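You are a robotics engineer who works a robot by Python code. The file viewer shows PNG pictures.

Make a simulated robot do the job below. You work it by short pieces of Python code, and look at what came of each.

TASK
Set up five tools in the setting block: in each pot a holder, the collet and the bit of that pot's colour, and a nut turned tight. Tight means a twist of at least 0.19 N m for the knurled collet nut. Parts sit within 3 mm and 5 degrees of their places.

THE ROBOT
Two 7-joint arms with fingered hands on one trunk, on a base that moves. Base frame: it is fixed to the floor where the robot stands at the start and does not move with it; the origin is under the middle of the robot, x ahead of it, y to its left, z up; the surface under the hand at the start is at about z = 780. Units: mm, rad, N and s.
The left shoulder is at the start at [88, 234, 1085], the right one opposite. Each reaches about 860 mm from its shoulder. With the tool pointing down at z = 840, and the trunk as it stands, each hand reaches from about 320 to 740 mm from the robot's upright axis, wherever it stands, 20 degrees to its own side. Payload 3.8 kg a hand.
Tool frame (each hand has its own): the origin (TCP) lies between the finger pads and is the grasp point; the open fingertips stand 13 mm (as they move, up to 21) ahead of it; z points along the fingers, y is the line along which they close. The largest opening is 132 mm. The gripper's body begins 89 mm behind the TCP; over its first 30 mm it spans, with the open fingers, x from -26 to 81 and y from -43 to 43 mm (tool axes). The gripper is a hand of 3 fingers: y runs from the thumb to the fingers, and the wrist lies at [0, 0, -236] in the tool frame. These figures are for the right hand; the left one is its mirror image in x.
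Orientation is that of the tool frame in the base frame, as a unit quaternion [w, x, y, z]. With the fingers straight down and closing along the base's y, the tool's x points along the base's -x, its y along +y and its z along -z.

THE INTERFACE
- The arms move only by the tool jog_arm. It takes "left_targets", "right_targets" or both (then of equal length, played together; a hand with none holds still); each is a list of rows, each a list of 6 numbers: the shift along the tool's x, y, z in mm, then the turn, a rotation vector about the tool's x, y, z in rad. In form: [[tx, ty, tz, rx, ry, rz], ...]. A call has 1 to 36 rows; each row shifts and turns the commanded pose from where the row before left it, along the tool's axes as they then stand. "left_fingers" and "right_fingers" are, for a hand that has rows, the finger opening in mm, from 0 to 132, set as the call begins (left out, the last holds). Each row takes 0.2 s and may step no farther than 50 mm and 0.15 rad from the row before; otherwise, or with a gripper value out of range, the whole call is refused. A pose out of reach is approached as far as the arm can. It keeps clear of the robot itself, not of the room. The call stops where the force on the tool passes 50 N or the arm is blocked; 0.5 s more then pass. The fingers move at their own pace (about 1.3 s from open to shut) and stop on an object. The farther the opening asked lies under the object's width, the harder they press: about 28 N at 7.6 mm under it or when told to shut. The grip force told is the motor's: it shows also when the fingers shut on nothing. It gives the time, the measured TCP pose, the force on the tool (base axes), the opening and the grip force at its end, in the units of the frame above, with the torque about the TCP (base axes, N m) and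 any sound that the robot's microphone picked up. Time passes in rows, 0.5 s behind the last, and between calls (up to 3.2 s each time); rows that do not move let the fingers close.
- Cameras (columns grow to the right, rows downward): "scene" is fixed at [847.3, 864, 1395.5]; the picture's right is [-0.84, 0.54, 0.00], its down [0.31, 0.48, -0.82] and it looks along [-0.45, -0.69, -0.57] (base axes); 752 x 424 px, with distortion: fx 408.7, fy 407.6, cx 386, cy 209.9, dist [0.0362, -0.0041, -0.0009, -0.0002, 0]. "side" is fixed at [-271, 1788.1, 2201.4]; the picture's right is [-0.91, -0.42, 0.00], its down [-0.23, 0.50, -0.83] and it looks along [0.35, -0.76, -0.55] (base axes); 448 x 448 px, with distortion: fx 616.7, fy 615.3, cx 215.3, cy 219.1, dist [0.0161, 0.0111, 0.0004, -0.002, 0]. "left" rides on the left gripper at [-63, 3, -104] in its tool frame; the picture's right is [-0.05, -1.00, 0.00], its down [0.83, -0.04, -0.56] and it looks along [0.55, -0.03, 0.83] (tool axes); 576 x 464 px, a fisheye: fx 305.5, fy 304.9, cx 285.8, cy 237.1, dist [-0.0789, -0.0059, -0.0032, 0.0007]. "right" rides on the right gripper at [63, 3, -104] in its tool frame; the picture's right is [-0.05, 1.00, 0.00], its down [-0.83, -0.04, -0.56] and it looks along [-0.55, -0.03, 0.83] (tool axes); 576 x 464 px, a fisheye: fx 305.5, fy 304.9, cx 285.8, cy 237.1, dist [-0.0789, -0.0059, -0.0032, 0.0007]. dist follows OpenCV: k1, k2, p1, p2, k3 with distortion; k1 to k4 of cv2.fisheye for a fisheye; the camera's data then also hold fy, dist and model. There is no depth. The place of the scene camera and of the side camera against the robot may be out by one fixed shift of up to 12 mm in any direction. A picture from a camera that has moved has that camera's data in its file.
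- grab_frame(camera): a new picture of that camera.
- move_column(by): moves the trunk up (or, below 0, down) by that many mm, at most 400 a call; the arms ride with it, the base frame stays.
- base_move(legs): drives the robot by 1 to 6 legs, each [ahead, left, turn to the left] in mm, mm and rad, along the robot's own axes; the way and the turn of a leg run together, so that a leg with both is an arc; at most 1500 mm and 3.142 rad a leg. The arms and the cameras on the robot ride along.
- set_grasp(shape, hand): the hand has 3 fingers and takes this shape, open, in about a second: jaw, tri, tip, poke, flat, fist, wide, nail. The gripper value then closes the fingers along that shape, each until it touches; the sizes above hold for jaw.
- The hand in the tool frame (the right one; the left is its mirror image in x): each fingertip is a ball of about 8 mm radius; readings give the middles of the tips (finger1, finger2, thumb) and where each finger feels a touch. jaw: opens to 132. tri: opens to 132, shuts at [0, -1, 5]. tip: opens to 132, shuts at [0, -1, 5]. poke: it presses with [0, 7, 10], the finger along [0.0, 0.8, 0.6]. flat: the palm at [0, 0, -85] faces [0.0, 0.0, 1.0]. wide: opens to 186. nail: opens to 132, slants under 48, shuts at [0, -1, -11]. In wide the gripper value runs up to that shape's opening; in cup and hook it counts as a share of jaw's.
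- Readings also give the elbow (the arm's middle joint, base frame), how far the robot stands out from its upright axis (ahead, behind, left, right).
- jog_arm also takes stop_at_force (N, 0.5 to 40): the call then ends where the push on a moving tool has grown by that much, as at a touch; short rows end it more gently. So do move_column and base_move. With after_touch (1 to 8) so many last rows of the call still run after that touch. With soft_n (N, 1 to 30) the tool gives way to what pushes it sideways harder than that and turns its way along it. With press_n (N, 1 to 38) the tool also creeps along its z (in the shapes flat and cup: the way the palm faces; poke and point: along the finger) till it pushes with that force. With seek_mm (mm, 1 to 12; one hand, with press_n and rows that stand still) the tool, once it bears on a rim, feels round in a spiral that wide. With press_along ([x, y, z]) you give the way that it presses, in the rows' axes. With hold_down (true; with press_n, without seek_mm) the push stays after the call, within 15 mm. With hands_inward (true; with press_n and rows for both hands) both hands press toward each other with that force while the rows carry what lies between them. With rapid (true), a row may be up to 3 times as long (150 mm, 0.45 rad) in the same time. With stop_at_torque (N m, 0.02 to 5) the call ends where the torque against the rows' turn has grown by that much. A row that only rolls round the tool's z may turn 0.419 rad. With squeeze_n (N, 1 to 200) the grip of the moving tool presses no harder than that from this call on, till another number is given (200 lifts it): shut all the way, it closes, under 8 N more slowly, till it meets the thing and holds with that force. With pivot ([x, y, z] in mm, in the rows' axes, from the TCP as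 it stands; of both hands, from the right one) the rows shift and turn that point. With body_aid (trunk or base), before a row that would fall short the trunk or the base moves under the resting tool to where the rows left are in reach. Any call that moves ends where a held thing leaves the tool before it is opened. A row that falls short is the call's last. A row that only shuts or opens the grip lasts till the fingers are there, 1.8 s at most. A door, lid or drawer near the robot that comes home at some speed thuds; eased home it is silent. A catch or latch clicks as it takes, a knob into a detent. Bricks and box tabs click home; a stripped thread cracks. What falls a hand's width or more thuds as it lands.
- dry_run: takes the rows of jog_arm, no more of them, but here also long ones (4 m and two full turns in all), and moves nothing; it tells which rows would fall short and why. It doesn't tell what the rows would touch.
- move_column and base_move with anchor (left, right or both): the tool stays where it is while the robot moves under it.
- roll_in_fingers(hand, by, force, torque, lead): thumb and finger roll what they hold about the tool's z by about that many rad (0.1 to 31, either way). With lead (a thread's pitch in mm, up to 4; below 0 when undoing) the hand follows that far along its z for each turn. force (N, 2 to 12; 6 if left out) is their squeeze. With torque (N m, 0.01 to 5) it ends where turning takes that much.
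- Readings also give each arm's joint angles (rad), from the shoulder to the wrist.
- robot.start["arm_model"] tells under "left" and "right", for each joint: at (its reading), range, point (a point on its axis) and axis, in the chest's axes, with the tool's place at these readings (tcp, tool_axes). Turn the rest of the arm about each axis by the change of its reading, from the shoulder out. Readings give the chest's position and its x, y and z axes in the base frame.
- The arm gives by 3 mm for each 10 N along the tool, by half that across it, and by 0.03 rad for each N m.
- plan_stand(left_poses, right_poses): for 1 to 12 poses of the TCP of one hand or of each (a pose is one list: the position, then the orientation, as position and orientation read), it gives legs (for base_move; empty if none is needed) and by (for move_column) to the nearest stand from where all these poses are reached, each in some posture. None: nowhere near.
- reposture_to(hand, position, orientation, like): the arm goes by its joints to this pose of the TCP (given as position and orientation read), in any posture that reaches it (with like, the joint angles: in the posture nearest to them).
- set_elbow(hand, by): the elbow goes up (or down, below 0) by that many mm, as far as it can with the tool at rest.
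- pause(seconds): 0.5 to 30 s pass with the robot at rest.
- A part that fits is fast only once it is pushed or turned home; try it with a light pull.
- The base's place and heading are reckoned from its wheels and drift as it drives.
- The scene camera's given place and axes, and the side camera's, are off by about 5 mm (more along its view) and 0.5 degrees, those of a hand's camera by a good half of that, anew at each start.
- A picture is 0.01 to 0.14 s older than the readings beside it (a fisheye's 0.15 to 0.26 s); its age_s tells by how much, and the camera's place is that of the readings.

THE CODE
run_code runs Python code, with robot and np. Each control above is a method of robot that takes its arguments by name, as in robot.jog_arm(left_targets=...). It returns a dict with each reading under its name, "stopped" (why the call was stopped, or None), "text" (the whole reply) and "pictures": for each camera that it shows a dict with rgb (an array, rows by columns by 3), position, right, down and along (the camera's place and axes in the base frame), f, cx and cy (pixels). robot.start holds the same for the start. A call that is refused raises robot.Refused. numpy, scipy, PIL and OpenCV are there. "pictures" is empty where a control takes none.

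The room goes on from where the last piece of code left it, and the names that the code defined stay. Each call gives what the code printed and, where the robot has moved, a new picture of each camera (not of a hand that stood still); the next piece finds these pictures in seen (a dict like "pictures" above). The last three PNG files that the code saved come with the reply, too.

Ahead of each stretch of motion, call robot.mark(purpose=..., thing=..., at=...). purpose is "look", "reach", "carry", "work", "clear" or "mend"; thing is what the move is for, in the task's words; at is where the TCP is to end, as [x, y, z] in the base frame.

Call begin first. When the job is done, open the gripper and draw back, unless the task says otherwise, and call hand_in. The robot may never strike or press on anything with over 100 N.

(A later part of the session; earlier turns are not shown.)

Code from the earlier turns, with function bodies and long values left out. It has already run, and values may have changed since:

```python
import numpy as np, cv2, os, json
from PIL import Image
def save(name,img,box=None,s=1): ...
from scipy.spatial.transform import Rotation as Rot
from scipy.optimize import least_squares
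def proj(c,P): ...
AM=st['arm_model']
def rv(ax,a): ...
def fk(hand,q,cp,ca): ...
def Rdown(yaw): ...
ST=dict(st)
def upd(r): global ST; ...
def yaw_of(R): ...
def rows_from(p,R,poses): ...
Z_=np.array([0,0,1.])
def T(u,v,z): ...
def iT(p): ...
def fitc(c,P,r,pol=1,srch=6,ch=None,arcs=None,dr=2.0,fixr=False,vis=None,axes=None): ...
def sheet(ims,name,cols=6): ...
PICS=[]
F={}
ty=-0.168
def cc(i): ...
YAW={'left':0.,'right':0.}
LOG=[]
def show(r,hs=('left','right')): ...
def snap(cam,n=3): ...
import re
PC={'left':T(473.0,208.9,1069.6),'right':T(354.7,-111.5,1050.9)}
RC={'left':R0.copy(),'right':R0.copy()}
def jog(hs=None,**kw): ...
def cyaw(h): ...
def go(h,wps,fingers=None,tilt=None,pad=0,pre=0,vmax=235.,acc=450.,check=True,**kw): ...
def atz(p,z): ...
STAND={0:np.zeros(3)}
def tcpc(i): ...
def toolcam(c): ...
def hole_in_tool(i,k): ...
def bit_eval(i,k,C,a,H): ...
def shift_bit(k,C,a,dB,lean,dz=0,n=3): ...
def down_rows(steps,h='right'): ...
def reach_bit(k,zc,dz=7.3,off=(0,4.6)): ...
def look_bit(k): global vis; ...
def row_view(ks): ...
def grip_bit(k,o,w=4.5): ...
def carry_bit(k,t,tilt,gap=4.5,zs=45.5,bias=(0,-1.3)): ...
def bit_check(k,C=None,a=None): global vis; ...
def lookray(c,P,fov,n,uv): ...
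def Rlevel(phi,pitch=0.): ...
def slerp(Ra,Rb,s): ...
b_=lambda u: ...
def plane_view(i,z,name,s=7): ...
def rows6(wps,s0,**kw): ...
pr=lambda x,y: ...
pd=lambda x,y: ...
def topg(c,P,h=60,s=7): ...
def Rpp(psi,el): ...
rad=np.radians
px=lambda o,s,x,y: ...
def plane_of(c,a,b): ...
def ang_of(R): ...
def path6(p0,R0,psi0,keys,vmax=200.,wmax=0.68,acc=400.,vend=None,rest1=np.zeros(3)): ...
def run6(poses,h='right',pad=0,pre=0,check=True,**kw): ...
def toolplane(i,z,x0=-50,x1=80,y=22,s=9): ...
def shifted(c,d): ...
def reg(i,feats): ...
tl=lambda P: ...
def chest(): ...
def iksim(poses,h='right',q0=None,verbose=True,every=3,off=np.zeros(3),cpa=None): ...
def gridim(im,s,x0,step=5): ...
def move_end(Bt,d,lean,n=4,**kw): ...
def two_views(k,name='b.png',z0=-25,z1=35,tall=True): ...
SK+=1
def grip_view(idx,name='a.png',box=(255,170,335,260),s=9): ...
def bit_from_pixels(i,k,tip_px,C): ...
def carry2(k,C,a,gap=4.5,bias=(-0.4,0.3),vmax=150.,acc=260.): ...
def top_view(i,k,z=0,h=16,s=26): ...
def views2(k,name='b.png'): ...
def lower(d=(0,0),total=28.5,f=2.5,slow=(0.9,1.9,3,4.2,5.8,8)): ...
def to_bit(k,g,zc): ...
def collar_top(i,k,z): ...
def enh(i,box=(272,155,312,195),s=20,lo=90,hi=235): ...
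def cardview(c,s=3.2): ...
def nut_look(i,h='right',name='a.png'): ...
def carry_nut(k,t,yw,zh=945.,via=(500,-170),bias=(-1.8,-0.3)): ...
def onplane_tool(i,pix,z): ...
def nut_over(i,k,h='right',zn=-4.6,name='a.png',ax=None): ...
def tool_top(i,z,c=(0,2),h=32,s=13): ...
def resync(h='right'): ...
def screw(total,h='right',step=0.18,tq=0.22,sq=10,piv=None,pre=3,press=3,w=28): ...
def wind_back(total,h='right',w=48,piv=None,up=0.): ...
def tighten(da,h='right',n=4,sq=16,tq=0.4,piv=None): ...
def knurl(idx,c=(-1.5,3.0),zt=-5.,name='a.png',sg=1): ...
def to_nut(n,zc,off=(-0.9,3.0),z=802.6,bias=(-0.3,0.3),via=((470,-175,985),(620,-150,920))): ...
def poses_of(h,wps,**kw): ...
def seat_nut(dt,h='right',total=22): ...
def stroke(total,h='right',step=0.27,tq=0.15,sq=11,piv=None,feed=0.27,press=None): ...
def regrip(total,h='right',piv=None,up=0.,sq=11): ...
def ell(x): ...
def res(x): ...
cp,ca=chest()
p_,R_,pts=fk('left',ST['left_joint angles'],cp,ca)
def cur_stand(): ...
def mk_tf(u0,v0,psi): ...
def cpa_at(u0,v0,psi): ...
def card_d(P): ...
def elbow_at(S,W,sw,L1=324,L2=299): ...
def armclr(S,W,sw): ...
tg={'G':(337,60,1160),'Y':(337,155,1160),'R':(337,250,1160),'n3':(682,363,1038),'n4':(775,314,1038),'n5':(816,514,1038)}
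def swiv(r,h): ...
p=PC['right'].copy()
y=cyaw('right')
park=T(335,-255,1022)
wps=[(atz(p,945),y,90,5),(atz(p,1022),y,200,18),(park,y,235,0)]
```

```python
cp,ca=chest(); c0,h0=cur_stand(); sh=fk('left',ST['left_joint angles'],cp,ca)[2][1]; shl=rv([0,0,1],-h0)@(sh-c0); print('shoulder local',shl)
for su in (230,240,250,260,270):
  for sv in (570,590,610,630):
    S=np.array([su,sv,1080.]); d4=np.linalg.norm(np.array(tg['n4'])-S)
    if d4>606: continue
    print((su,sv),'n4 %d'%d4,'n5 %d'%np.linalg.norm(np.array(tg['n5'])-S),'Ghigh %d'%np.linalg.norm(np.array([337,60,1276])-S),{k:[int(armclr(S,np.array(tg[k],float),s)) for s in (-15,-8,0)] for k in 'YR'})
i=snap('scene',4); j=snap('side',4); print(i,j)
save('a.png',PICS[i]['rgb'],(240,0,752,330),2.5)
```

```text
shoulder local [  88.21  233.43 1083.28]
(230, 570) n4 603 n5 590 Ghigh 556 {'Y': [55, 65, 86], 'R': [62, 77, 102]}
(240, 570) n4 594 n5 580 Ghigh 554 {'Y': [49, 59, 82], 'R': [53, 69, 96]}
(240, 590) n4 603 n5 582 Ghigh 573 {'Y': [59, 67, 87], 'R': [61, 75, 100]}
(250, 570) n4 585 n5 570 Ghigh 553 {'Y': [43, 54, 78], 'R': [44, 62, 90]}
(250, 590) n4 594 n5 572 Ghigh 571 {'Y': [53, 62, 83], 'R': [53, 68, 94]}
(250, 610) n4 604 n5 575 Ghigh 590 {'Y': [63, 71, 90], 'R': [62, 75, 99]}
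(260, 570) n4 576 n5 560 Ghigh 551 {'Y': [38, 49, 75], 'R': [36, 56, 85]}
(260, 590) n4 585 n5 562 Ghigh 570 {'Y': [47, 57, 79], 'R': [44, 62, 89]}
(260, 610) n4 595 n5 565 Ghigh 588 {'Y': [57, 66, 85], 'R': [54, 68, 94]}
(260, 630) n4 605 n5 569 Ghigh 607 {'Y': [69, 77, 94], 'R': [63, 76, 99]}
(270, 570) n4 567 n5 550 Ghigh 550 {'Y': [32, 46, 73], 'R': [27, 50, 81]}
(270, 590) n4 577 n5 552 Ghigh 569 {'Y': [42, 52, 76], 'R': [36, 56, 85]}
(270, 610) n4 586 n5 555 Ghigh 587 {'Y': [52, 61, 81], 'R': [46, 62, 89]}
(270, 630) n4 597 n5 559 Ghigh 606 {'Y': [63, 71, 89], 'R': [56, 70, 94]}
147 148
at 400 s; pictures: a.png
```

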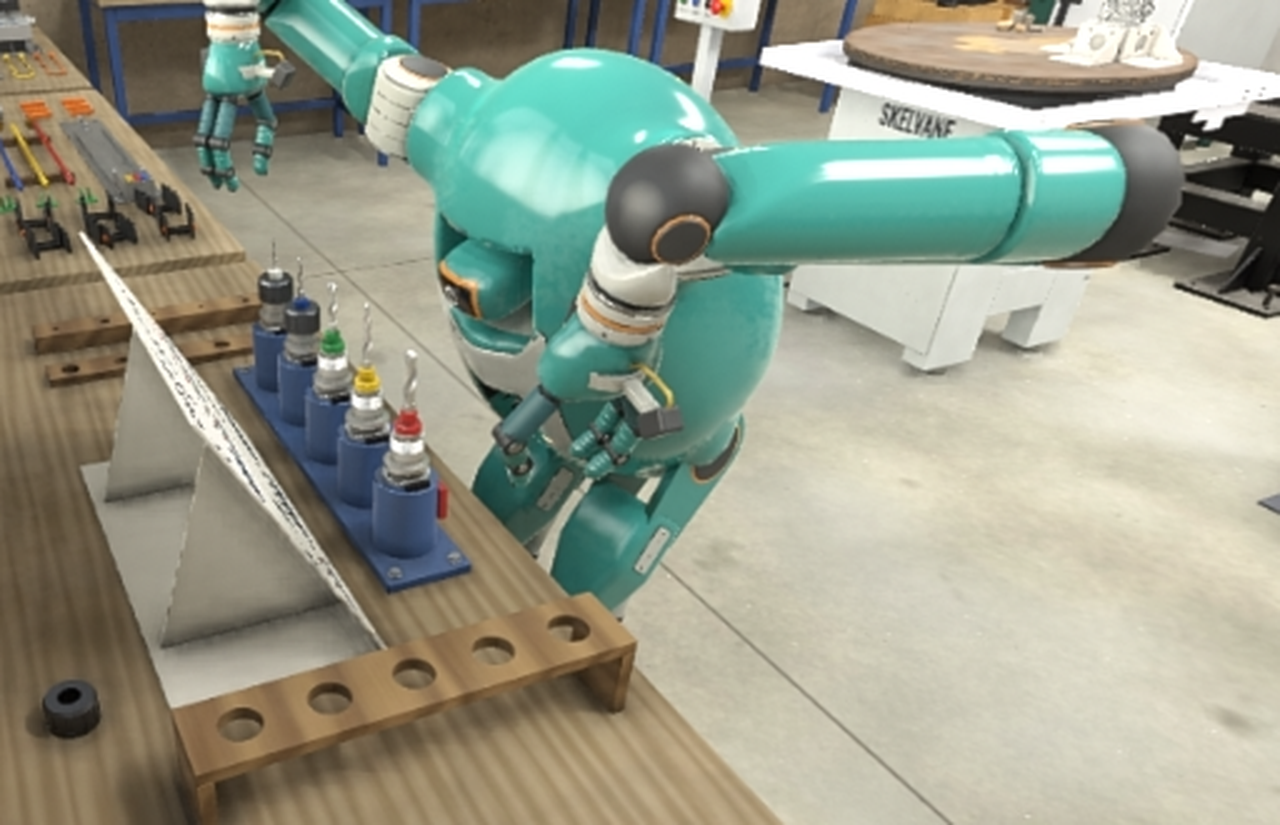

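```python
psi=-42; o=rv([0,0,1],rad(psi))@np.array([88.2,233.4,0]); S_=(247-o[0],597-o[1],psi); print('stand',S_)
f,g=mk_tf(*S_); cpa=cpa_at(*S_); resync('left'); p0,R0_=g(PC['left'],RC['left']); print('left at',iT(p0),np.degrees(yaw_of(R0_)-ty))
def seq(p0,R0,keys,n=8):
    out=[]; p,R=p0,R0; y=yaw_of(R); e0=Rot.from_matrix(Rdown(y).T@R).as_rotvec(); y=keys[0][1]+(y-keys[0][1]+np.pi)%(2*np.pi)-np.pi
    for k,(pp,yy) in enumerate(keys):
        for t in np.linspace(0,1,n+1)[1:]: out.append((p+(pp-p)*t,Rdown(y+(yy-y)*t)@Rot.from_rotvec(e0*(1-t)*(k==0)).as_matrix()))
        p,y=pp,yy
    return out
d=lambda a:ty+rad(a)
keys=[(T(650,480,920),d(70)),(T(682,363,850),d(90)),(T(682,363,802),d(90)),(T(682,363,870),d(95)),(T(620,470,1000),d(110)),(T(500,470,1045),d(130)),(T(380,300,1048),d(150)),(T(337,60,1040),d(160)),(T(337,60,925),d(160))]
ps=seq(p0,R0_,keys); out=iksim(ps,'left',every=8,cpa=cpa)
for k in range(7,len(out),8):
    pts=iT(out[k][1].T).T if False else np.array([iT(x) for x in out[k][1]]); t=np.linspace(0,1,30)[:,None]
    print(k,iT(ps[k][0]).round(),out[k][0],'clr',min(card_d(pts[1]+t*(pts[3]-pts[1])).min(),card_d(pts[3]+t*(pts[5]-pts[3])).min()).round())
kp=[f(*ps[k]) for k in range(7,len(ps),8)]
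print(robot.dry_run(left_targets=rows_from(PC['left'],RC['left'],kp))['text'])
for nm,pp in [('n4',T(775,314,802)),('n5',T(816,514,802))]:
    keys=[(T(650,480,920),d(70)),(atz(pp,860),d(90)),(pp,d(90)),(atz(pp,860),d(90)),(T(620,470,1000),d(110)),(T(500,470,1045),d(130)),(T(380,300,1048),d(150)),(T(337,155,1052),d(160)),(T(337,155,925),d(160))]
    ps=seq(p0,R0_,keys); kp=[f(*ps[k]) for k in range(7,len(ps),8)]
    print(nm,robot.dry_run(left_targets=rows_from(PC['left'],RC['left'],kp))['text'])
```

```text
stand (np.float64(25.279542868736314), np.float64(482.5673172144275), -42)
left at [536.91 507.51 967.8 ] 38.46585739054048
0 [551. 504. 962.] [ 1.92  2.05 -1.33  2.06 -0.98  1.47  0.35] dq 0.07 err 0.000 elbow [ 466.  816. 1178.]
8 [654. 465. 911.] [ 1.87  1.73 -1.36  1.8  -1.34  1.51  0.93] dq 0.06 err 0.000 elbow [ 529.  737. 1158.]
16 [682. 363. 844.] [ 1.84  1.37 -1.41  1.5  -1.42  1.42  1.27] dq 0.01 err 0.000 elbow [ 566.  636. 1120.]
24 [682. 363. 810.] [ 1.78  1.35 -1.43  1.49 -1.45  1.36  1.28] dq 0.02 err 0.000 elbow [ 568.  633. 1107.]
32 [674. 376. 886.] [ 1.9   1.44 -1.39  1.56 -1.39  1.5   1.4 ] dq 0.06 err 0.000 elbow [ 561.  653. 1138.]
40 [ 605.  470. 1006.] [ 2.08  1.78 -1.29  1.89 -1.22  1.75  1.75] dq 0.09 err 0.000 elbow [ 516.  749. 1180.]
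48 [ 485.  449. 1045.] [ 2.25  1.72 -1.19  2.18 -1.01  1.81  2.52] dq 0.13 err 0.000 elbow [ 518.  733. 1197.]
56 [ 375.  270. 1047.] [ 2.91  1.03 -1.97  1.94 -0.8   1.33  3.  ] dq 0.10 err 0.000 elbow [ 459.  553. 1333.]
64 [ 337.   60. 1026.] [ 2.68  0.36 -1.9   1.02 -0.73  1.47  2.98] dq 0.04 err 0.000 elbow [ 373.  357. 1269.]
71 [337.  60. 925.] [ 2.62  0.33 -2.06  1.17 -0.7   1.21  3.  ] dq 0.03 err 0.000 elbow [ 377.  344. 1246.]
7 [650. 480. 920.] [ 1.88  1.77 -1.35  1.83 -1.32  1.53  0.87] clr 166.0
15 [682. 363. 850.] [ 1.85  1.38 -1.41  1.5  -1.42  1.44  1.27] clr 114.0
23 [682. 363. 802.] [ 1.77  1.34 -1.44  1.49 -1.46  1.34  1.27] clr 107.0
31 [682. 363. 870.] [ 1.88  1.39 -1.4   1.5  -1.41  1.48  1.35] clr 121.0
39 [ 620.  470. 1000.] [ 2.06  1.77 -1.3   1.84 -1.24  1.74  1.66] clr 209.0
47 [ 500.  470. 1045.] [ 2.23  1.8  -1.19  2.17 -1.02  1.82  2.39] clr 246.0
55 [ 380.  300. 1048.] [ 2.92  1.13 -1.94  2.03 -0.82  1.36  3.  ] clr 283.0
63 [ 337.   60. 1040.] [ 2.68  0.36 -1.88  0.98 -0.74  1.51  2.97] clr 278.0
71 [337.  60. 925.] [ 2.62  0.33 -2.06  1.17 -0.7   1.21  3.  ] clr 243.0
every row is in reach
left fingertips at the last pose, as now bent (base frame): [[511.0, -131.0, 920.0], [533.0, -122.0, 920.0], [498.0, -68.0, 921.0]]
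n4 every row is in reach
left fingertips at the last pose, as now bent (base frame): [[446.0, -61.0, 920.0], [468.0, -52.0, 920.0], [433.0, 2.0, 921.0]]
n5 every row is in reach
left fingertips at the last pose, as now bent (base frame): [[446.0, -61.0, 920.0], [469.0, -52.0, 920.0], [433.0, 1.0, 921.0]]
at 400 s; pictures: scene, side
```

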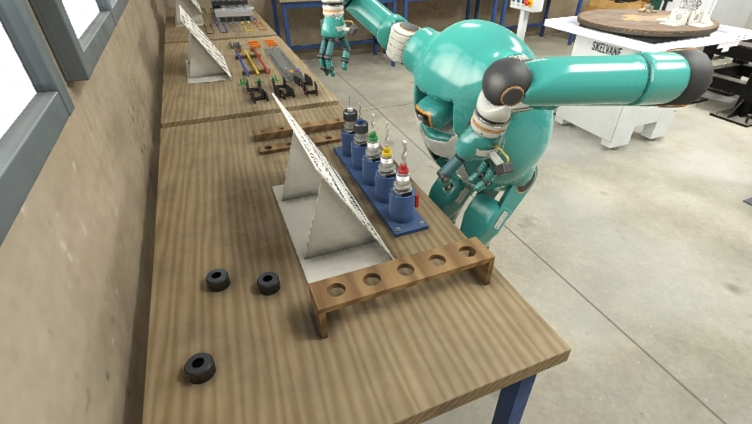

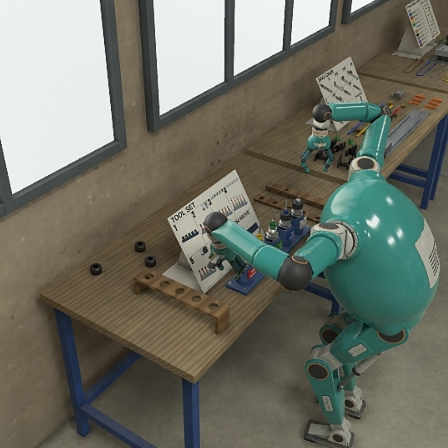

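```python
c0,h0=cur_stand(); tgt=T(S_[0],S_[1],0); th=ty+rad(S_[2])-h0; dl=(rv([0,0,1],-h0)@(tgt-c0))[:2]
Vm=np.array([[np.sin(th),-(1-np.cos(th))],[1-np.cos(th),np.sin(th)]])/th; al=np.linalg.solve(Vm,dl); print(dl,th,al)
robot.mark(purpose='reach',thing='the three remaining nuts',at=[float(a) for a in p0])
r=robot.base_move(legs=[[float(al[0]),float(al[1]),float(th)]]); upd(r); show(r); STAND.setdefault(SK,np.zeros(3)); SK+=1; resync('left'); resync('right')
c1,h1=cur_stand(); print('stand',iT(c1),np.degrees(h1-ty)); print(ST['text'][-420:])
```

```text
[115.8  468.11] -0.9110382858376185 [-105.56  488.03]
t=408.7 stop=stopped in leg 1: the robot was blocked (the scanner: something stands in the base's way); the commanded pose is now the measured one
 left p=[609.5 417.3 967. ] uv=[531.14 513.34] yaw-ty=40.1 tilt=[  2.49 327.56] F=[0.1, 0.2, 0.8] M=[0.0, 0.01, 0.05] w=46.2 gf=0.1
   tips=[[-11.6, 30.6, 4.5], [11.8, 30.9, 4.9], [0.1, -31.6, 3.7]] q=[1.936, 2.07, -1.332, 2.072, -0.925, 1.487, 0.284]
 right p=[  46.    39.9 1021.9] uv=[38.68 47.03] yaw-ty=-104.5 tilt=[-3.26  5.03] F=[-0.3, -0.6, -0.1] M=[-0.02, 0.01, 0.02] w=55.9 gf=0.0
   tips=[[11.8, 35.3, 4.5], [-11.9, 36.4, 5.0], [-0.2, -37.6, 3.7]] q=[2.096, 2.014, -1.023, 2.417, 2.224, -1.754, 0.532]
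  | stops so far: 1
  | stopped in leg 1: the robot was blocked (the scanner: something stands in the base's way); the commanded pose is now the measured one
stand [ 24.68 472.28   0.  ] -40.39352455672304
, 1186.0]
trunk travel left (down, up): [-377.0, 105.0]
robot x, y, heading: [103.3, 461.5, -0.873]
stands out: [435.0, 280.0, 618.0, 615.0]
chest position: [124.8, 431.6, 1076.0]
chest axes: [[0.5751, -0.6847, -0.4477], [0.7658, 0.6431, 0.0], [0.2879, -0.3428, 0.8942]]
stops so far: 1
stopped in leg 1: the robot was blocked (the scanner: something stands in the base's way); the commanded pose is now the measured one
at 409 s; pictures: scene, right, left, side
```

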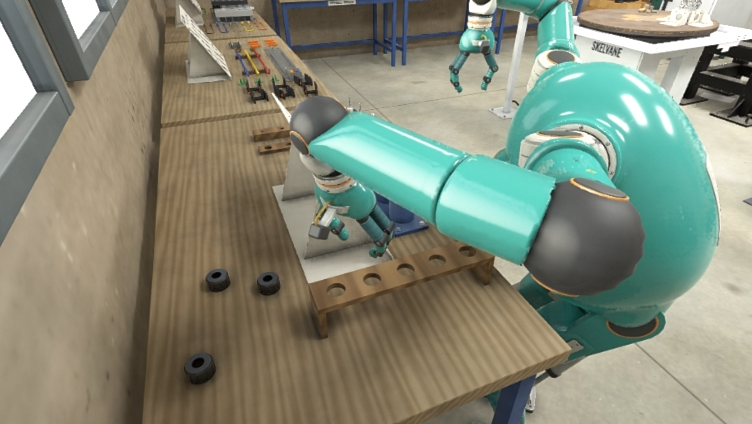

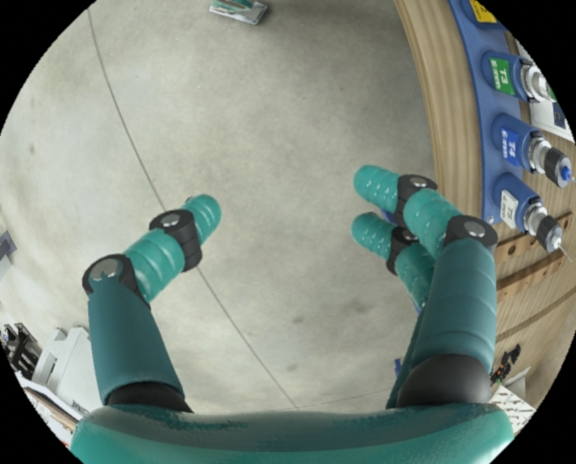

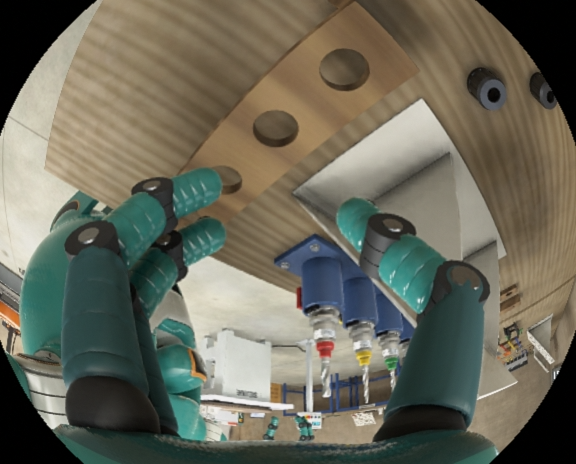

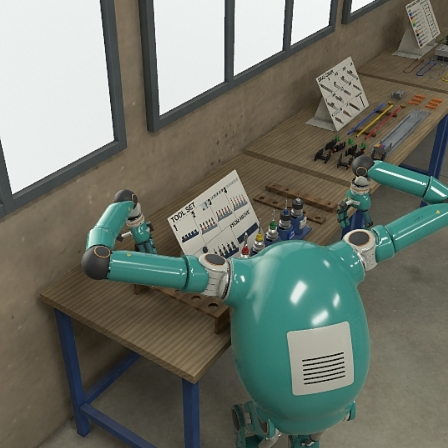

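```python
iL=snap('left',5); iR=snap('right',5); print(iL,iR)
cL=cc(iL); vis=[]
for k,z,r_,pol in [('h5',853,16,1),('h4',853,16,1),('h3',853,16,1),('n3',806.5,9.3,1),('n4',806.5,9.3,1)]:
    try:
        o=fitc(cL,atz(F[k],z),r_,pol,srch=14,vis=vis); print(k,iT(o[0]-atz(F[k],z)),round(o[1],1),o[2],round(o[3],2))
    except Exception as e: print(k,e)
sheet(vis,'b.png',5)
def overlay(c,pts,name,box=None,s=3):
    im=Image.fromarray(c['rgb']); box=box or (0,0,im.width,im.height); im=im.crop(box); im=np.array(im.resize((im.width*s,im.height*s),Image.LANCZOS))
    for P in pts:
        q=(proj(c,P)-np.array(box[:2])+0.5)*s-0.5; cv2.drawMarker(im,(int(round(q[0])),int(round(q[1]))),(255,0,255),cv2.MARKER_CROSS,9,1)
    Image.fromarray(im).save(name)
ZT={'W':977.5,'B':987,'G':992,'Y':1005.5,'R':997}
pts=[atz(F['k'+k],z) for k in 'WBGYR' for z in (867.6,913.5,928.1,939.6,ZT[k])]
overlay(cL,pts,'a.png',(260,220,440,420),6); overlay(cc(iR),pts,'c.png',(440,0,576,280),4)
```

```text
149 150
h5 [-1.04  9.64  0.  ] 16.8 [344.45  69.71] 0.29
h4 [-1.6   9.44  0.  ] 16.8 [275.12 128.77] 0.15
h3 [-2.56  9.42  0.  ] 17.2 [221.91 180.22] 0.29
n3 [-0.23 11.81  0.  ] 9.1 [493.54  94.68] 0.14
n4 [-0.03 12.77  0.  ] 9.0 [550.14  96.53] 0.17
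at 409 s; pictures: b.png, a.png, c.png
```

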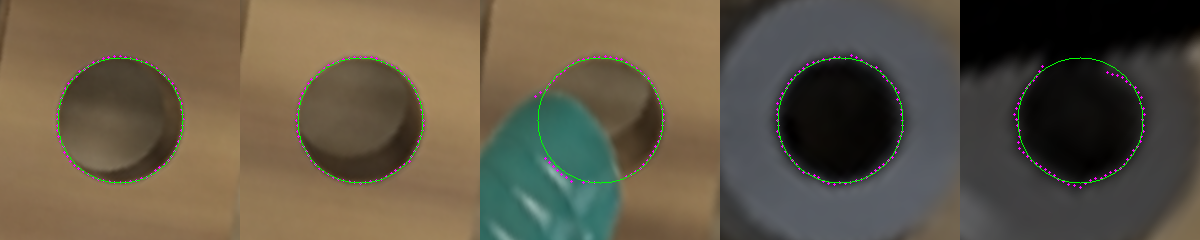

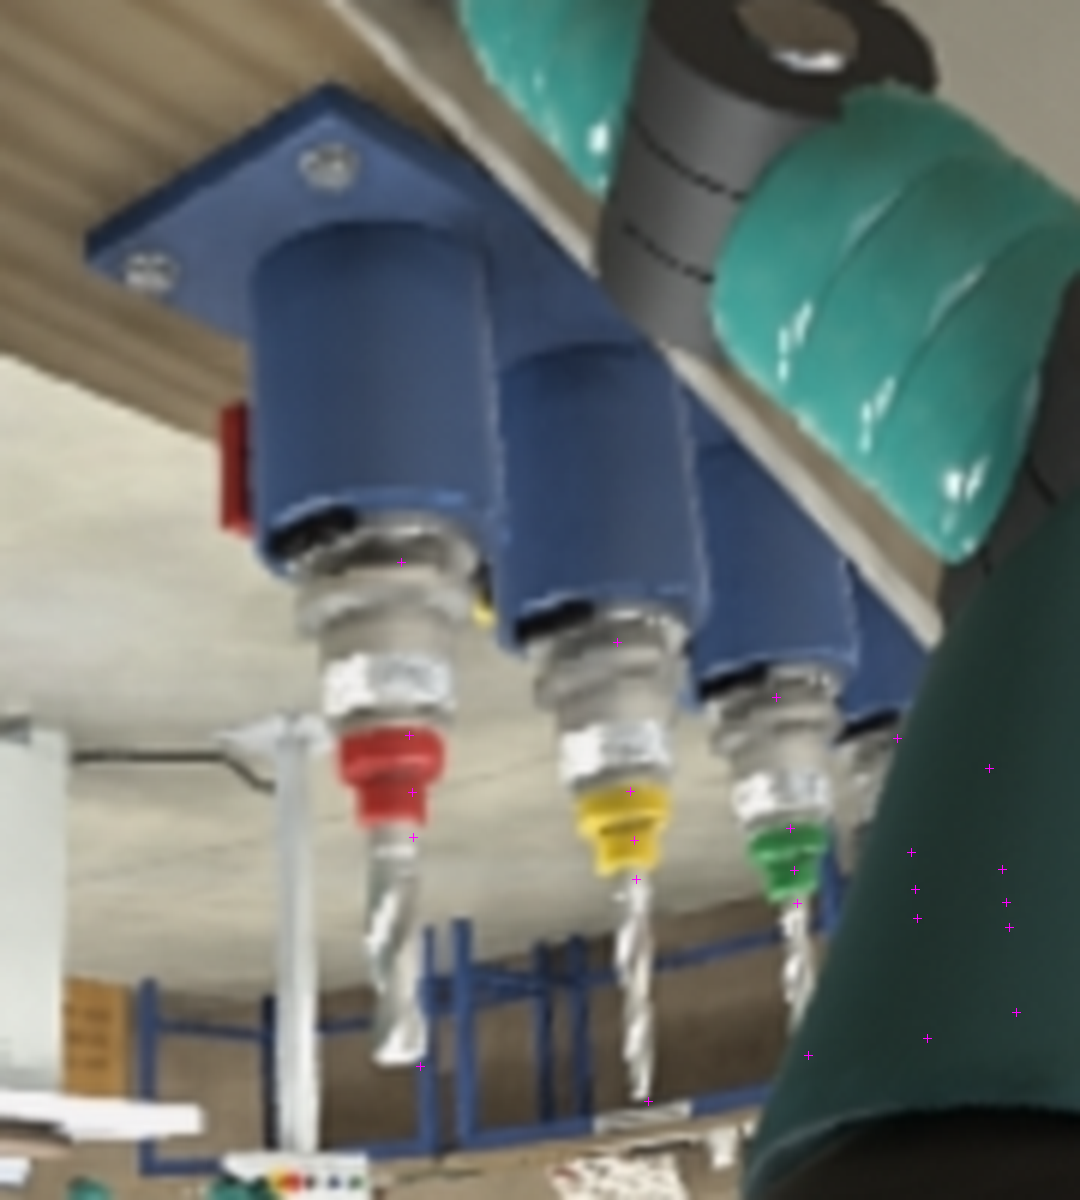

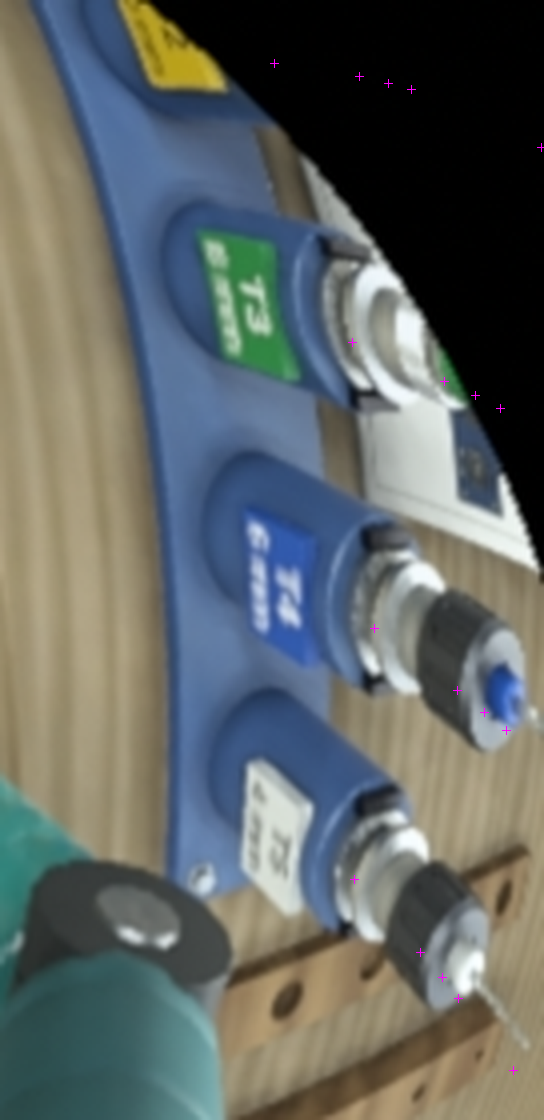

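```python
pp=lambda o,s,x,y:np.array(o)+(np.array([x,y])+0.5)/s-0.5
obs=[(cL,atz(F['h5'],853),[344.45,69.71],1),(cL,atz(F['h4'],853),[275.12,128.77],1),(cL,atz(F['n3'],806.5),[493.54,94.68],.7),(cL,atz(F['n4'],806.5),[550.14,96.53],.5),
 (cL,atz(F['kR'],939.6),pp((260,220),6,392,815),1),(cL,atz(F['kY'],939.6),pp((260,220),6,628,866),1),(cL,atz(F['kG'],939.6),pp((260,220),6,791,892),1),(cL,atz(F['kY'],1005.5),pp((260,220),6,640,1097),.7),(cL,atz(F['kR'],997),pp((260,220),6,400,1058),.5),
 (cc(iR),atz(F['kB'],939.6),pp((440,0),4,512,697),.5),(cc(iR),atz(F['kW'],939.6),pp((440,0),4,470,970),.5)]
C0=T(450,300,0)
def mv(P,x): return rv([0,0,1],x[2])@(P-C0)+C0+T(x[0],x[1],x[3] if len(x)>3 else 0)
res=lambda x:np.concatenate([(proj(c,mv(P,x))-np.array(uv))*w for c,P,uv,w in obs])
for x0 in ([0,10,0],[0,10,0,0]):
    s=least_squares(res,x0,x_scale=[1,1,.003,1][:len(x0)]); print(np.round(s.x,4),s.x[2]*1e3); print(s.fun.reshape(-1,2).T)
    print({k:iT(mv(F[k],s.x)).round(1) for k in ['n3','n4','n5','kG','kY','kR']})
DR=least_squares(res,[0,10,0],x_scale=[1,1,.003]).x
G={k:mv(F[k],DR) for k in F}
```

```text
[0.67 9.08 0.01] 9.082900985801544
[[-0.62  0.33  0.28  0.17  0.45 -0.3   0.37 -0.21  0.05  0.14  0.07]
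 [-0.54 -0.57  0.22  0.15  2.71  1.37  1.21  0.41  0.51  0.73  0.48]]
{'n3': array([682.3, 372.2, 806.2]), 'n4': array([774.9, 324. , 806.2]), 'n5': array([814.2, 524.3, 806.2]), 'kG': array([338.9,  67.3, 928.1]), 'kY': array([337.9, 162.1, 928.2]), 'kR': array([336.8, 257.2, 928.1])}
[ 0.07  8.12  0.01 -2.15] 9.238414287253356
[[-0.85  0.85 -0.49 -0.34  0.54 -0.34  0.26 -0.22  0.1  -0.49 -0.5 ]
 [-0.14 -0.83  0.15  0.03  1.46  0.29  0.27 -0.41 -0.18  0.72  0.36]]
{'n3': array([681.7, 371.3, 804.1]), 'n4': array([774.3, 323.1, 804.1]), 'n5': array([813.6, 523.4, 804.1]), 'kG': array([338.4,  66.3, 925.9]), 'kY': array([337.4, 161.2, 926. ]), 'kR': array([336.2, 256.2, 926. ])}
at 409 s; pictures: none, as the robot has not moved
```

```python
h='left'; n3=atz(G['n3'],0)+T(-0.3,0,0)
robot.mark(purpose='reach',thing='nut for the green holder',at=[float(a) for a in atz(n3,802)])
r=robot.set_grasp(shape='tip',hand='left'); upd(r); resync('left'); YAW['left']=yaw_of(RC['left']); print(np.degrees(YAW['left']-ty))
wps=[(T(655,480,925),d(75),235,70),(atz(n3,885),d(98),200,35),(atz(n3,828),d(100),110,0)]
ps=poses_of('left',wps); print(len(ps)); _=iksim(ps,'left',every=4)
r=go('left',wps,fingers=56,pad=1)
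i=snap('left',4); print(i); vis=[]
z=0.5*(tcpc(i)[0][2]+ST['left_position'][2]); o=fitc(toolcam(PICS[i]),[0,0,z-806.5],9.3,1,srch=8,vis=vis); print(z,o)
Image.fromarray(tool_top(i,z-806.5,c=(0,0))).save('a.png')
```

```text
40.06462062054543
12
0 [537. 512. 965.] [ 1.93  2.05 -1.32  2.08 -0.97  1.49  0.34] dq 0.05 err 0.000 elbow [ 449.  821. 1178.]
4 [632. 483. 932.] [ 1.88  1.82 -1.33  1.85 -1.24  1.48  0.8 ] dq 0.13 err 0.000 elbow [ 499.  768. 1165.]
8 [679. 383. 884.] [ 1.9   1.42 -1.39  1.52 -1.39  1.51  1.33] dq 0.10 err 0.000 elbow [ 553.  654. 1135.]
11 [682. 372. 828.] [ 1.82  1.36 -1.42  1.49 -1.43  1.39  1.41] dq 0.02 err 0.000 elbow [ 558.  640. 1113.]
t=412.4 stop=None
 left p=[737.3 254.1 828.1] uv=[684.43 373.81] yaw-ty=99.8 tilt=[ 0.01 -5.66] F=[-1.0, -0.2, 0.6] M=[-0.02, -0.01, -0.03] w=55.5 gf=0.0
   tips=[[-11.7, 35.3, 5.4], [11.7, 36.0, 4.7], [0.6, -36.5, 4.4]] q=[1.827, 1.361, -1.426, 1.484, -1.431, 1.405, 1.401]
  | left joints allow a turn about the tool's z of: [4.363, -1.571]
  | stops so far: 1
  left cmd [681.96 372.22 828.  ] meas-cmd [2.47 1.59 0.1 ] rot [ 0.02 -5.66  3.7 ] cmd tilt [-0. -0.]
151
828.2813590771568 (array([-1.07,  4.25, 21.78]), np.float64(9.1895225658727), array([272.01, 194.66]), np.float64(0.1484573060926414))
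at 412 s; pictures: scene, left, side, a.png
```

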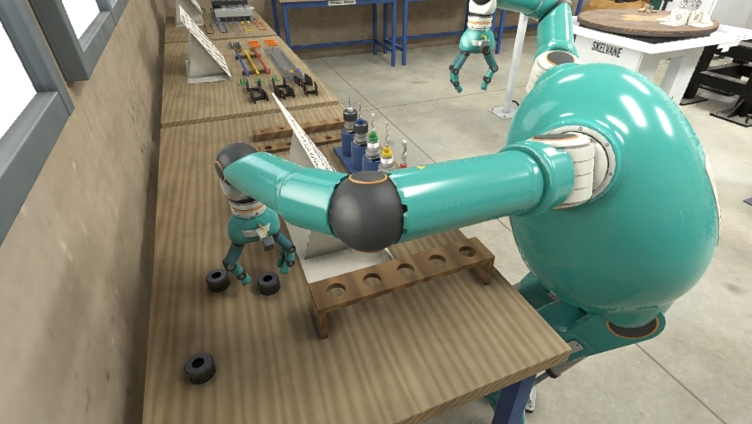

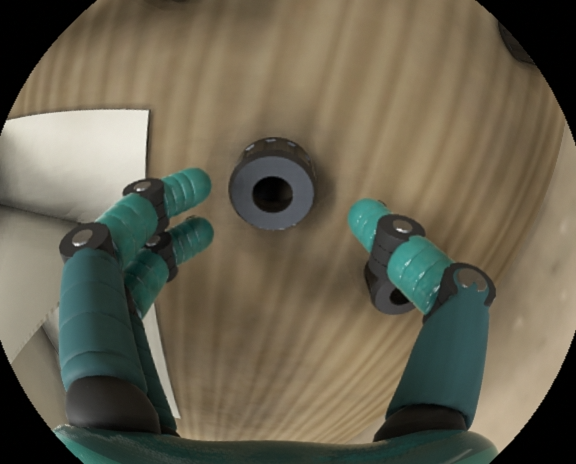

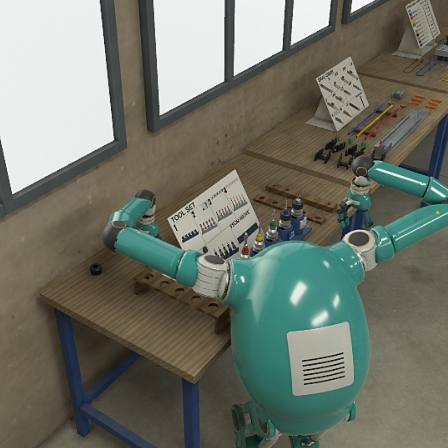

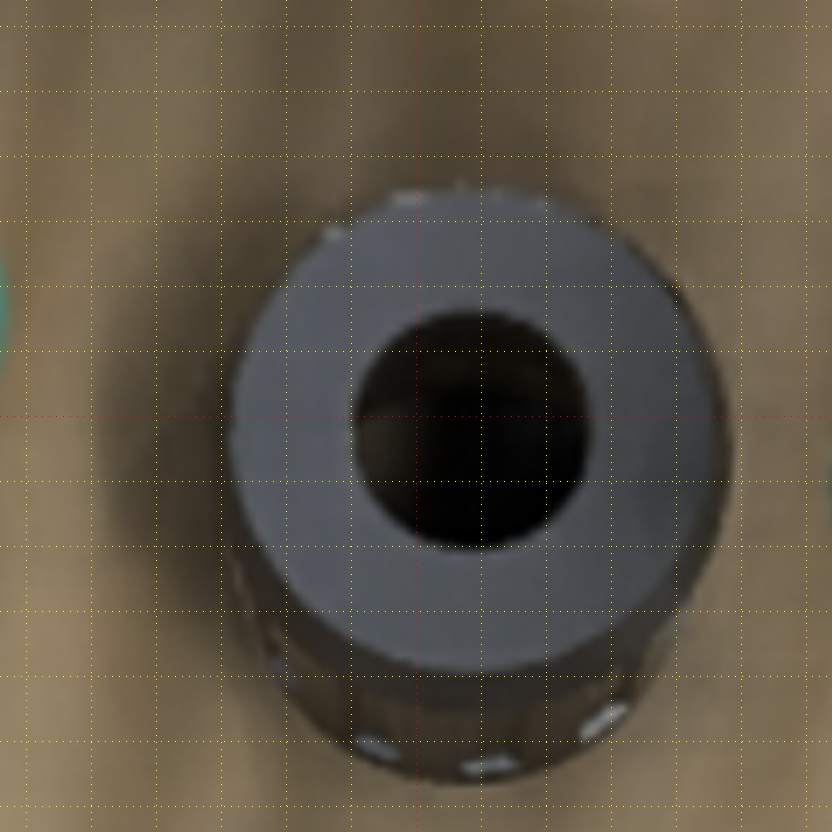

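```python
def tips_overlay(i,h='left',name='a.png',box=(170,150,400,270),s=6):
    tc=toolcam(PICS[i]); im=Image.fromarray(PICS[i]['rgb']).crop(box); im=np.array(im.resize((im.width*s,im.height*s),Image.LANCZOS))
    for P in PICS[i]['st'][h+'_fingertips']:
        P=np.array(P); a=P-tc['position']; D=np.linalg.norm(a); a/=D; e1=np.cross(a,[0,1,0]); e1/=np.linalg.norm(e1); e2=np.cross(a,e1)
        for t in np.radians(np.arange(0,360,10)):
            q=(proj(tc,P+8*(np.cos(t)*e1+np.sin(t)*e2))-np.array(box[:2])+0.5)*s-0.5; cv2.circle(im,(int(round(q[0])),int(round(q[1]))),1,(255,0,255),-1)
    Image.fromarray(im).save(name)
tips_overlay(i)
```

```text
at 412 s; pictures: a.png
```

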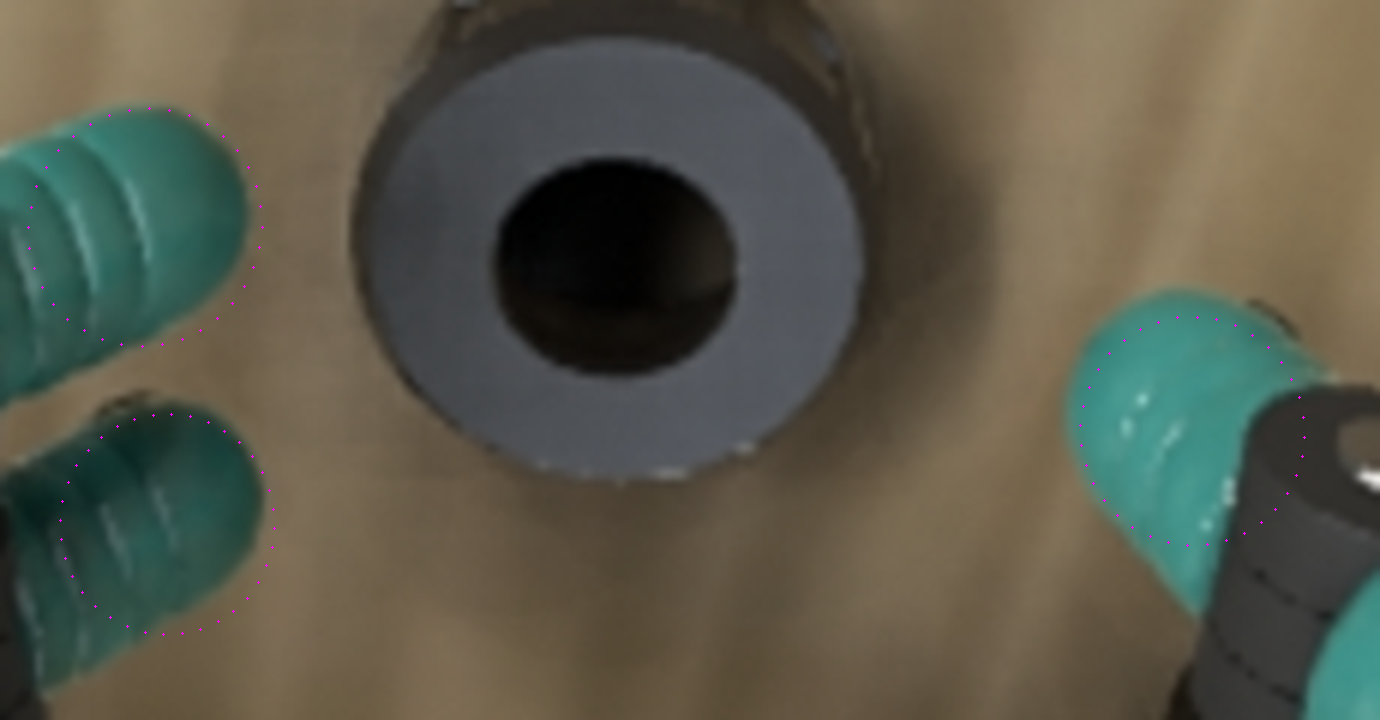

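```python
def pick_nut(dt,h='left',zg=802.,sq=14):
    p,R=PC[h],RC[h]; d=R@np.array([dt[0],dt[1],0.]); d[2]=0; dz=ST[h+'_position'][2]-zg
    ps=[(p+d*a-f*dz*Z_,R) for a,f in [(.5,.12),(1,.42),(1,.75),(1,.94),(1,1)]]
    r=run6(ps,h=h); return r
r=pick_nut((0,2.0))
i=snap('left',3); z=0.5*(tcpc(i)[0][2]+ST['left_position'][2]); o=fitc(toolcam(PICS[i]),[0,2,z-806.5],9.3,1,srch=5); print(i,z,o)
if abs(o[0][0]+0.8)<2.5 and abs(o[0][1]-2.2)<2.5:
    r=jog(left_targets=[[0.]*6],left_fingers=28,squeeze_n=14)
    i=snap('left',3); o=fitc(toolcam(PICS[i]),[0,2,z-806.5],9.3,1,srch=5); print(i,o); tips_overlay(i)
```

```text
t=413.7 stop=None
 left p=[733.1 253.4 800.3] uv=[680.41 372.41] yaw-ty=100.3 tilt=[ 1.44 -4.24] F=[-0.2, -0.9, 0.1] M=[-0.01, -0.04, -0.03] w=55.5 gf=0.0
   tips=[[-11.7, 35.3, 5.4], [11.7, 36.0, 4.7], [0.6, -36.5, 4.4]] q=[1.782, 1.344, -1.435, 1.489, -1.454, 1.353, 1.424]
  | left joints allow a turn about the tool's z of: [4.363, -1.571]
  | stops so far: 1
  left cmd [679.99 371.87 801.9 ] meas-cmd [ 0.42  0.54 -1.6 ] rot [ 1.43 -4.24 -4.78] cmd tilt [-0. -0.]
152 801.2628128681738 (array([ 0.21,  1.48, -5.24]), np.float64(9.385602538474412), array([276.73, 229.5 ]), np.float64(0.16203776897586614))
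t=414.8 stop=None
 left p=[733.3 253.6 800. ] uv=[680.57 372.65] yaw-ty=100.3 tilt=[ 1.44 -4.24] F=[0.1, 0.2, 0.9] M=[0.01, 0.02, -0.03] w=36.6 gf=13.4
   tips=[[-12.0, 24.9, 5.0], [12.1, 26.5, 5.0], [-0.2, -24.9, 3.1]] q=[1.782, 1.344, -1.436, 1.489, -1.454, 1.353, 1.424]
  | left_mean force: [-0.05, -0.01, -0.05]
  | left_touch: [[-8.3, 21.4, 4.9], [9.9, 20.8, 4.8], [-0.9, -19.5, 2.5]]
  | right_mean force: [0.07, 0.15, 0.06]
  | left joints allow a turn about the tool's z of: [4.363, -1.571]
  | stops so far: 1
  left cmd [679.99 371.87 801.9 ] meas-cmd [ 0.58  0.77 -1.9 ] rot [ 1.43 -4.24 -4.78] cmd tilt [-0. -0.]
153 (array([ 0.47,  2.32, -5.24]), np.float64(9.552379386918583), array([274.49, 230.  ]), np.float64(0.17023574631130267))
at 415 s; pictures: scene, left, side, a.png
```

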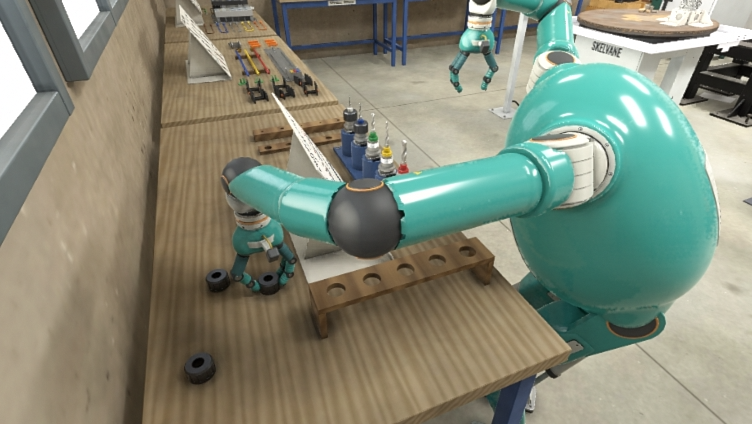

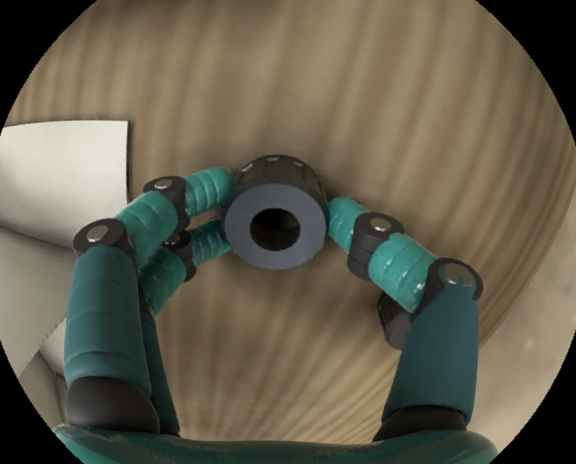

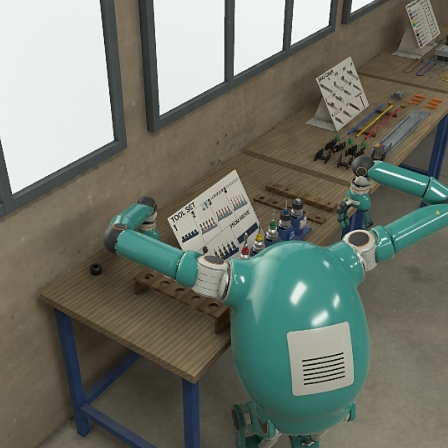

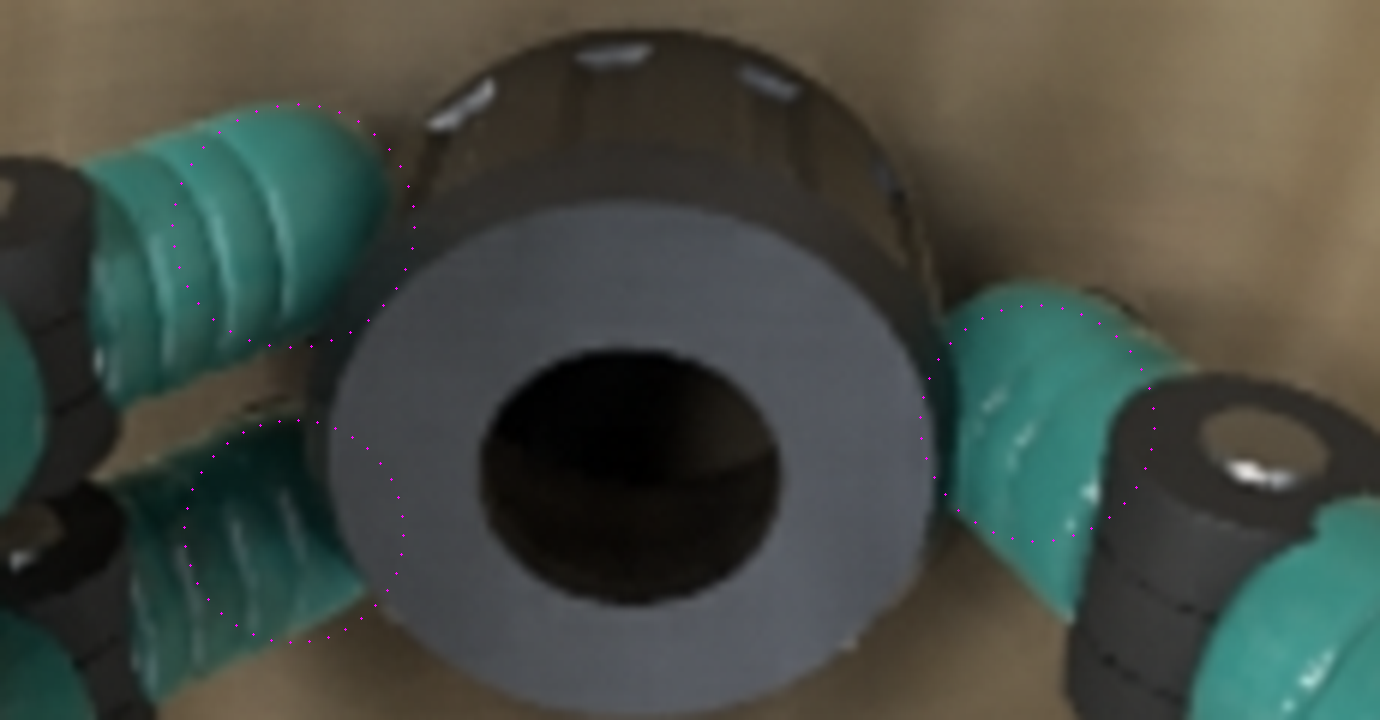

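```python
NT=np.array([1.5,1.5,0.])
def sw_of(pts,h='left'):
    S,E,W=pts[1],pts[3],pts[5]; d_=(W-S)/np.linalg.norm(W-S); l=np.cross([0,0,1],d_); l/=np.linalg.norm(l); up=np.cross(d_,l); l*=1 if h=='left' else -1
    return np.degrees(np.arctan2((E-S)@up,(E-S)@l))
def clr_of(pts):
    P=np.array([iT(x) for x in pts])-np.array([-0.5,9.5,0]); t=np.linspace(0,1,40)[:,None]
    return min(card_d(P[1]+t*(P[3]-P[1])).min(),card_d(P[3]+t*(P[5]-P[3])).min())
def armnow():
    pts=fk('left',ST['left_joint angles'],*chest())[2]; print('   swivel %.0f card clearance of the arm axis %.0f'%(sw_of(pts),clr_of(pts)),'elbow',iT(pts[3]).round(),'chest z',chest()[0][2])
def simrep(ps,every=3):
    out=iksim(ps,'left',verbose=False)
    for k in list(range(0,len(ps),every))+[len(ps)-1]: print(k,iT(ps[k][0]).round(),out[k][0],'sw %.0f clr %.0f'%(sw_of(out[k][1]),clr_of(out[k][1])))
armnow()
p=PC['left'].copy(); y=cyaw('left'); yG=d(112)
axG=atz(G['kG'],0)+T(-0.3,-0.5,0); tG=axG-Rdown(yG)@NT
wps=[(atz(p,850),y,130,25),(T(630,475,985),y,235,70),(T(505,480,1040),d(104),235,70),(T(400,260,1049),d(109),235,70),(atz(tG,1047),yG,235,16),(atz(tG,1025),yG,80,0)]
ps=poses_of('left',wps); print(len(ps)); simrep(ps)
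P=np.array([iT(x[0]) for x in ps]); print('TCP to card',card_d(P-np.array([0,9.5,0])).round())
```

```text
swivel 14 card clearance of the arm axis 104 elbow [ 560.  638. 1101.] chest z 1073.8
21
0 [680. 372. 811.] [ 1.8   1.35 -1.43  1.5  -1.45  1.36  1.42] sw 13 clr 103
3 [661. 411. 901.] [ 1.91  1.53 -1.37  1.66 -1.37  1.53  1.44] sw 9 clr 132
6 [597. 474. 997.] [ 2.07  1.78 -1.27  1.91 -1.22  1.73  1.54] sw 3 clr 198
9 [ 486.  437. 1041.] [ 2.23  1.67 -1.17  2.14 -1.04  1.81  2.02] sw -0 clr 233
12 [ 426.  315. 1047.] [ 2.31  1.23 -1.21  1.99 -1.07  1.76  2.36] sw 5 clr 210
15 [ 378.  189. 1048.] [ 2.38  0.82 -1.27  1.62 -1.15  1.74  2.44] sw 9 clr 184
18 [ 343.   79. 1047.] [ 2.44  0.44 -1.33  1.1  -1.21  1.76  2.32] sw 12 clr 210
20 [ 339.   69. 1025.] [ 2.41  0.41 -1.34  1.08 -1.23  1.73  2.32] sw 12 clr 203
TCP to card [222. 211. 191. 165. 143. 121.  98.  80.  71.  66.  75.  93. 111. 127. 142. 155. 167. 178. 185. 183. 178.]
at 415 s; pictures: none, as the robot has not moved
```

```python
yG=d(138); tG=axG-Rdown(yG)@NT
wps=[(atz(p,850),y,130,25),(T(635,485,985),d(104),235,70),(T(485,490,1042),d(112),235,70),(T(392,270,1049),d(124),235,70),(atz(tG,1047),yG,235,16),(atz(tG,1025),yG,80,0)]
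ps=poses_of('left',wps); P=np.array([iT(x[0]) for x in ps]); print('TCP to card',card_d(P-np.array([0,9.5,0])).min()); simrep(ps,5)
robot.mark(purpose='carry',thing='nut for the green holder',at=[float(a) for a in atz(tG,930)])
r=go('left',wps,pad=1); armnow()
i=snap('left',4); z=0.5*(tcpc(i)[0][2]+ST['left_position'][2]); print(i,z,fitc(toolcam(PICS[i]),[0.5,2.3,-5.24],9.4,1,srch=3))
sheet([tool_top(i,z-939.6,c=(0,0),s=9),tool_top(i,z-885,c=(0,0),s=9)],'a.png',2); save('b.png',PICS[i]['rgb'],(205,90,345,280),6)
```

```text
TCP to card 85.69425190762071
0 [680. 372. 812.] [ 1.8   1.35 -1.43  1.5  -1.45  1.37  1.42] sw 13 clr 103
5 [630. 470. 971.] [ 2.01  1.74 -1.31  1.82 -1.28  1.67  1.51] sw 5 clr 184
10 [ 454.  416. 1044.] [ 2.26  1.58 -1.16  2.18 -1.    1.79  2.36] sw 1 clr 238
15 [ 373.  198. 1048.] [ 2.39  0.84 -1.29  1.66 -1.13  1.73  2.79] sw 10 clr 190
20 [ 338.   69. 1025.] [ 2.43  0.41 -1.37  1.09 -1.21  1.71  2.77] sw 13 clr 207
20 [ 338.   69. 1025.] [ 2.43  0.41 -1.37  1.09 -1.21  1.71  2.77] sw 13 clr 207
t=419.6 stop=None
 left p=[ 346.6   11.9 1024.6] uv=[339.73  69.69] yaw-ty=138.1 tilt=[1.74 3.6 ] F=[0.0, -0.3, -1.7] M=[0.01, -0.03, 0.04] w=35.8 gf=13.9
   tips=[[-12.4, 24.3, 5.4], [12.1, 25.1, 4.9], [-0.2, -26.0, 3.9]] q=[2.457, 0.419, -1.44, 1.093, -1.154, 1.67, 2.758]
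  | left_touch: [[-7.6, 19.9, 5.1], [8.5, 19.5, 4.8], [-1.2, -20.3, 3.2]]
  | left joints allow a turn about the tool's z of: [5.76, -0.698]
  | stops so far: 1
  left cmd [ 338.5    68.87 1025.  ] meas-cmd [ 1.23  0.81 -0.4 ] rot [ 1.74  3.6  -1.46] cmd tilt [-0.  0.]
   swivel 18 card clearance of the arm axis 215 elbow [ 415.  355. 1219.] chest z 1074.9
154 1024.7783290975076 (array([ 0.76,  1.63, -5.24]), np.float64(9.52855129360441), array([276.3 , 230.73]), np.float64(0.16599065543065702))
at 420 s; pictures: scene, left, side, a.png, b.png
```

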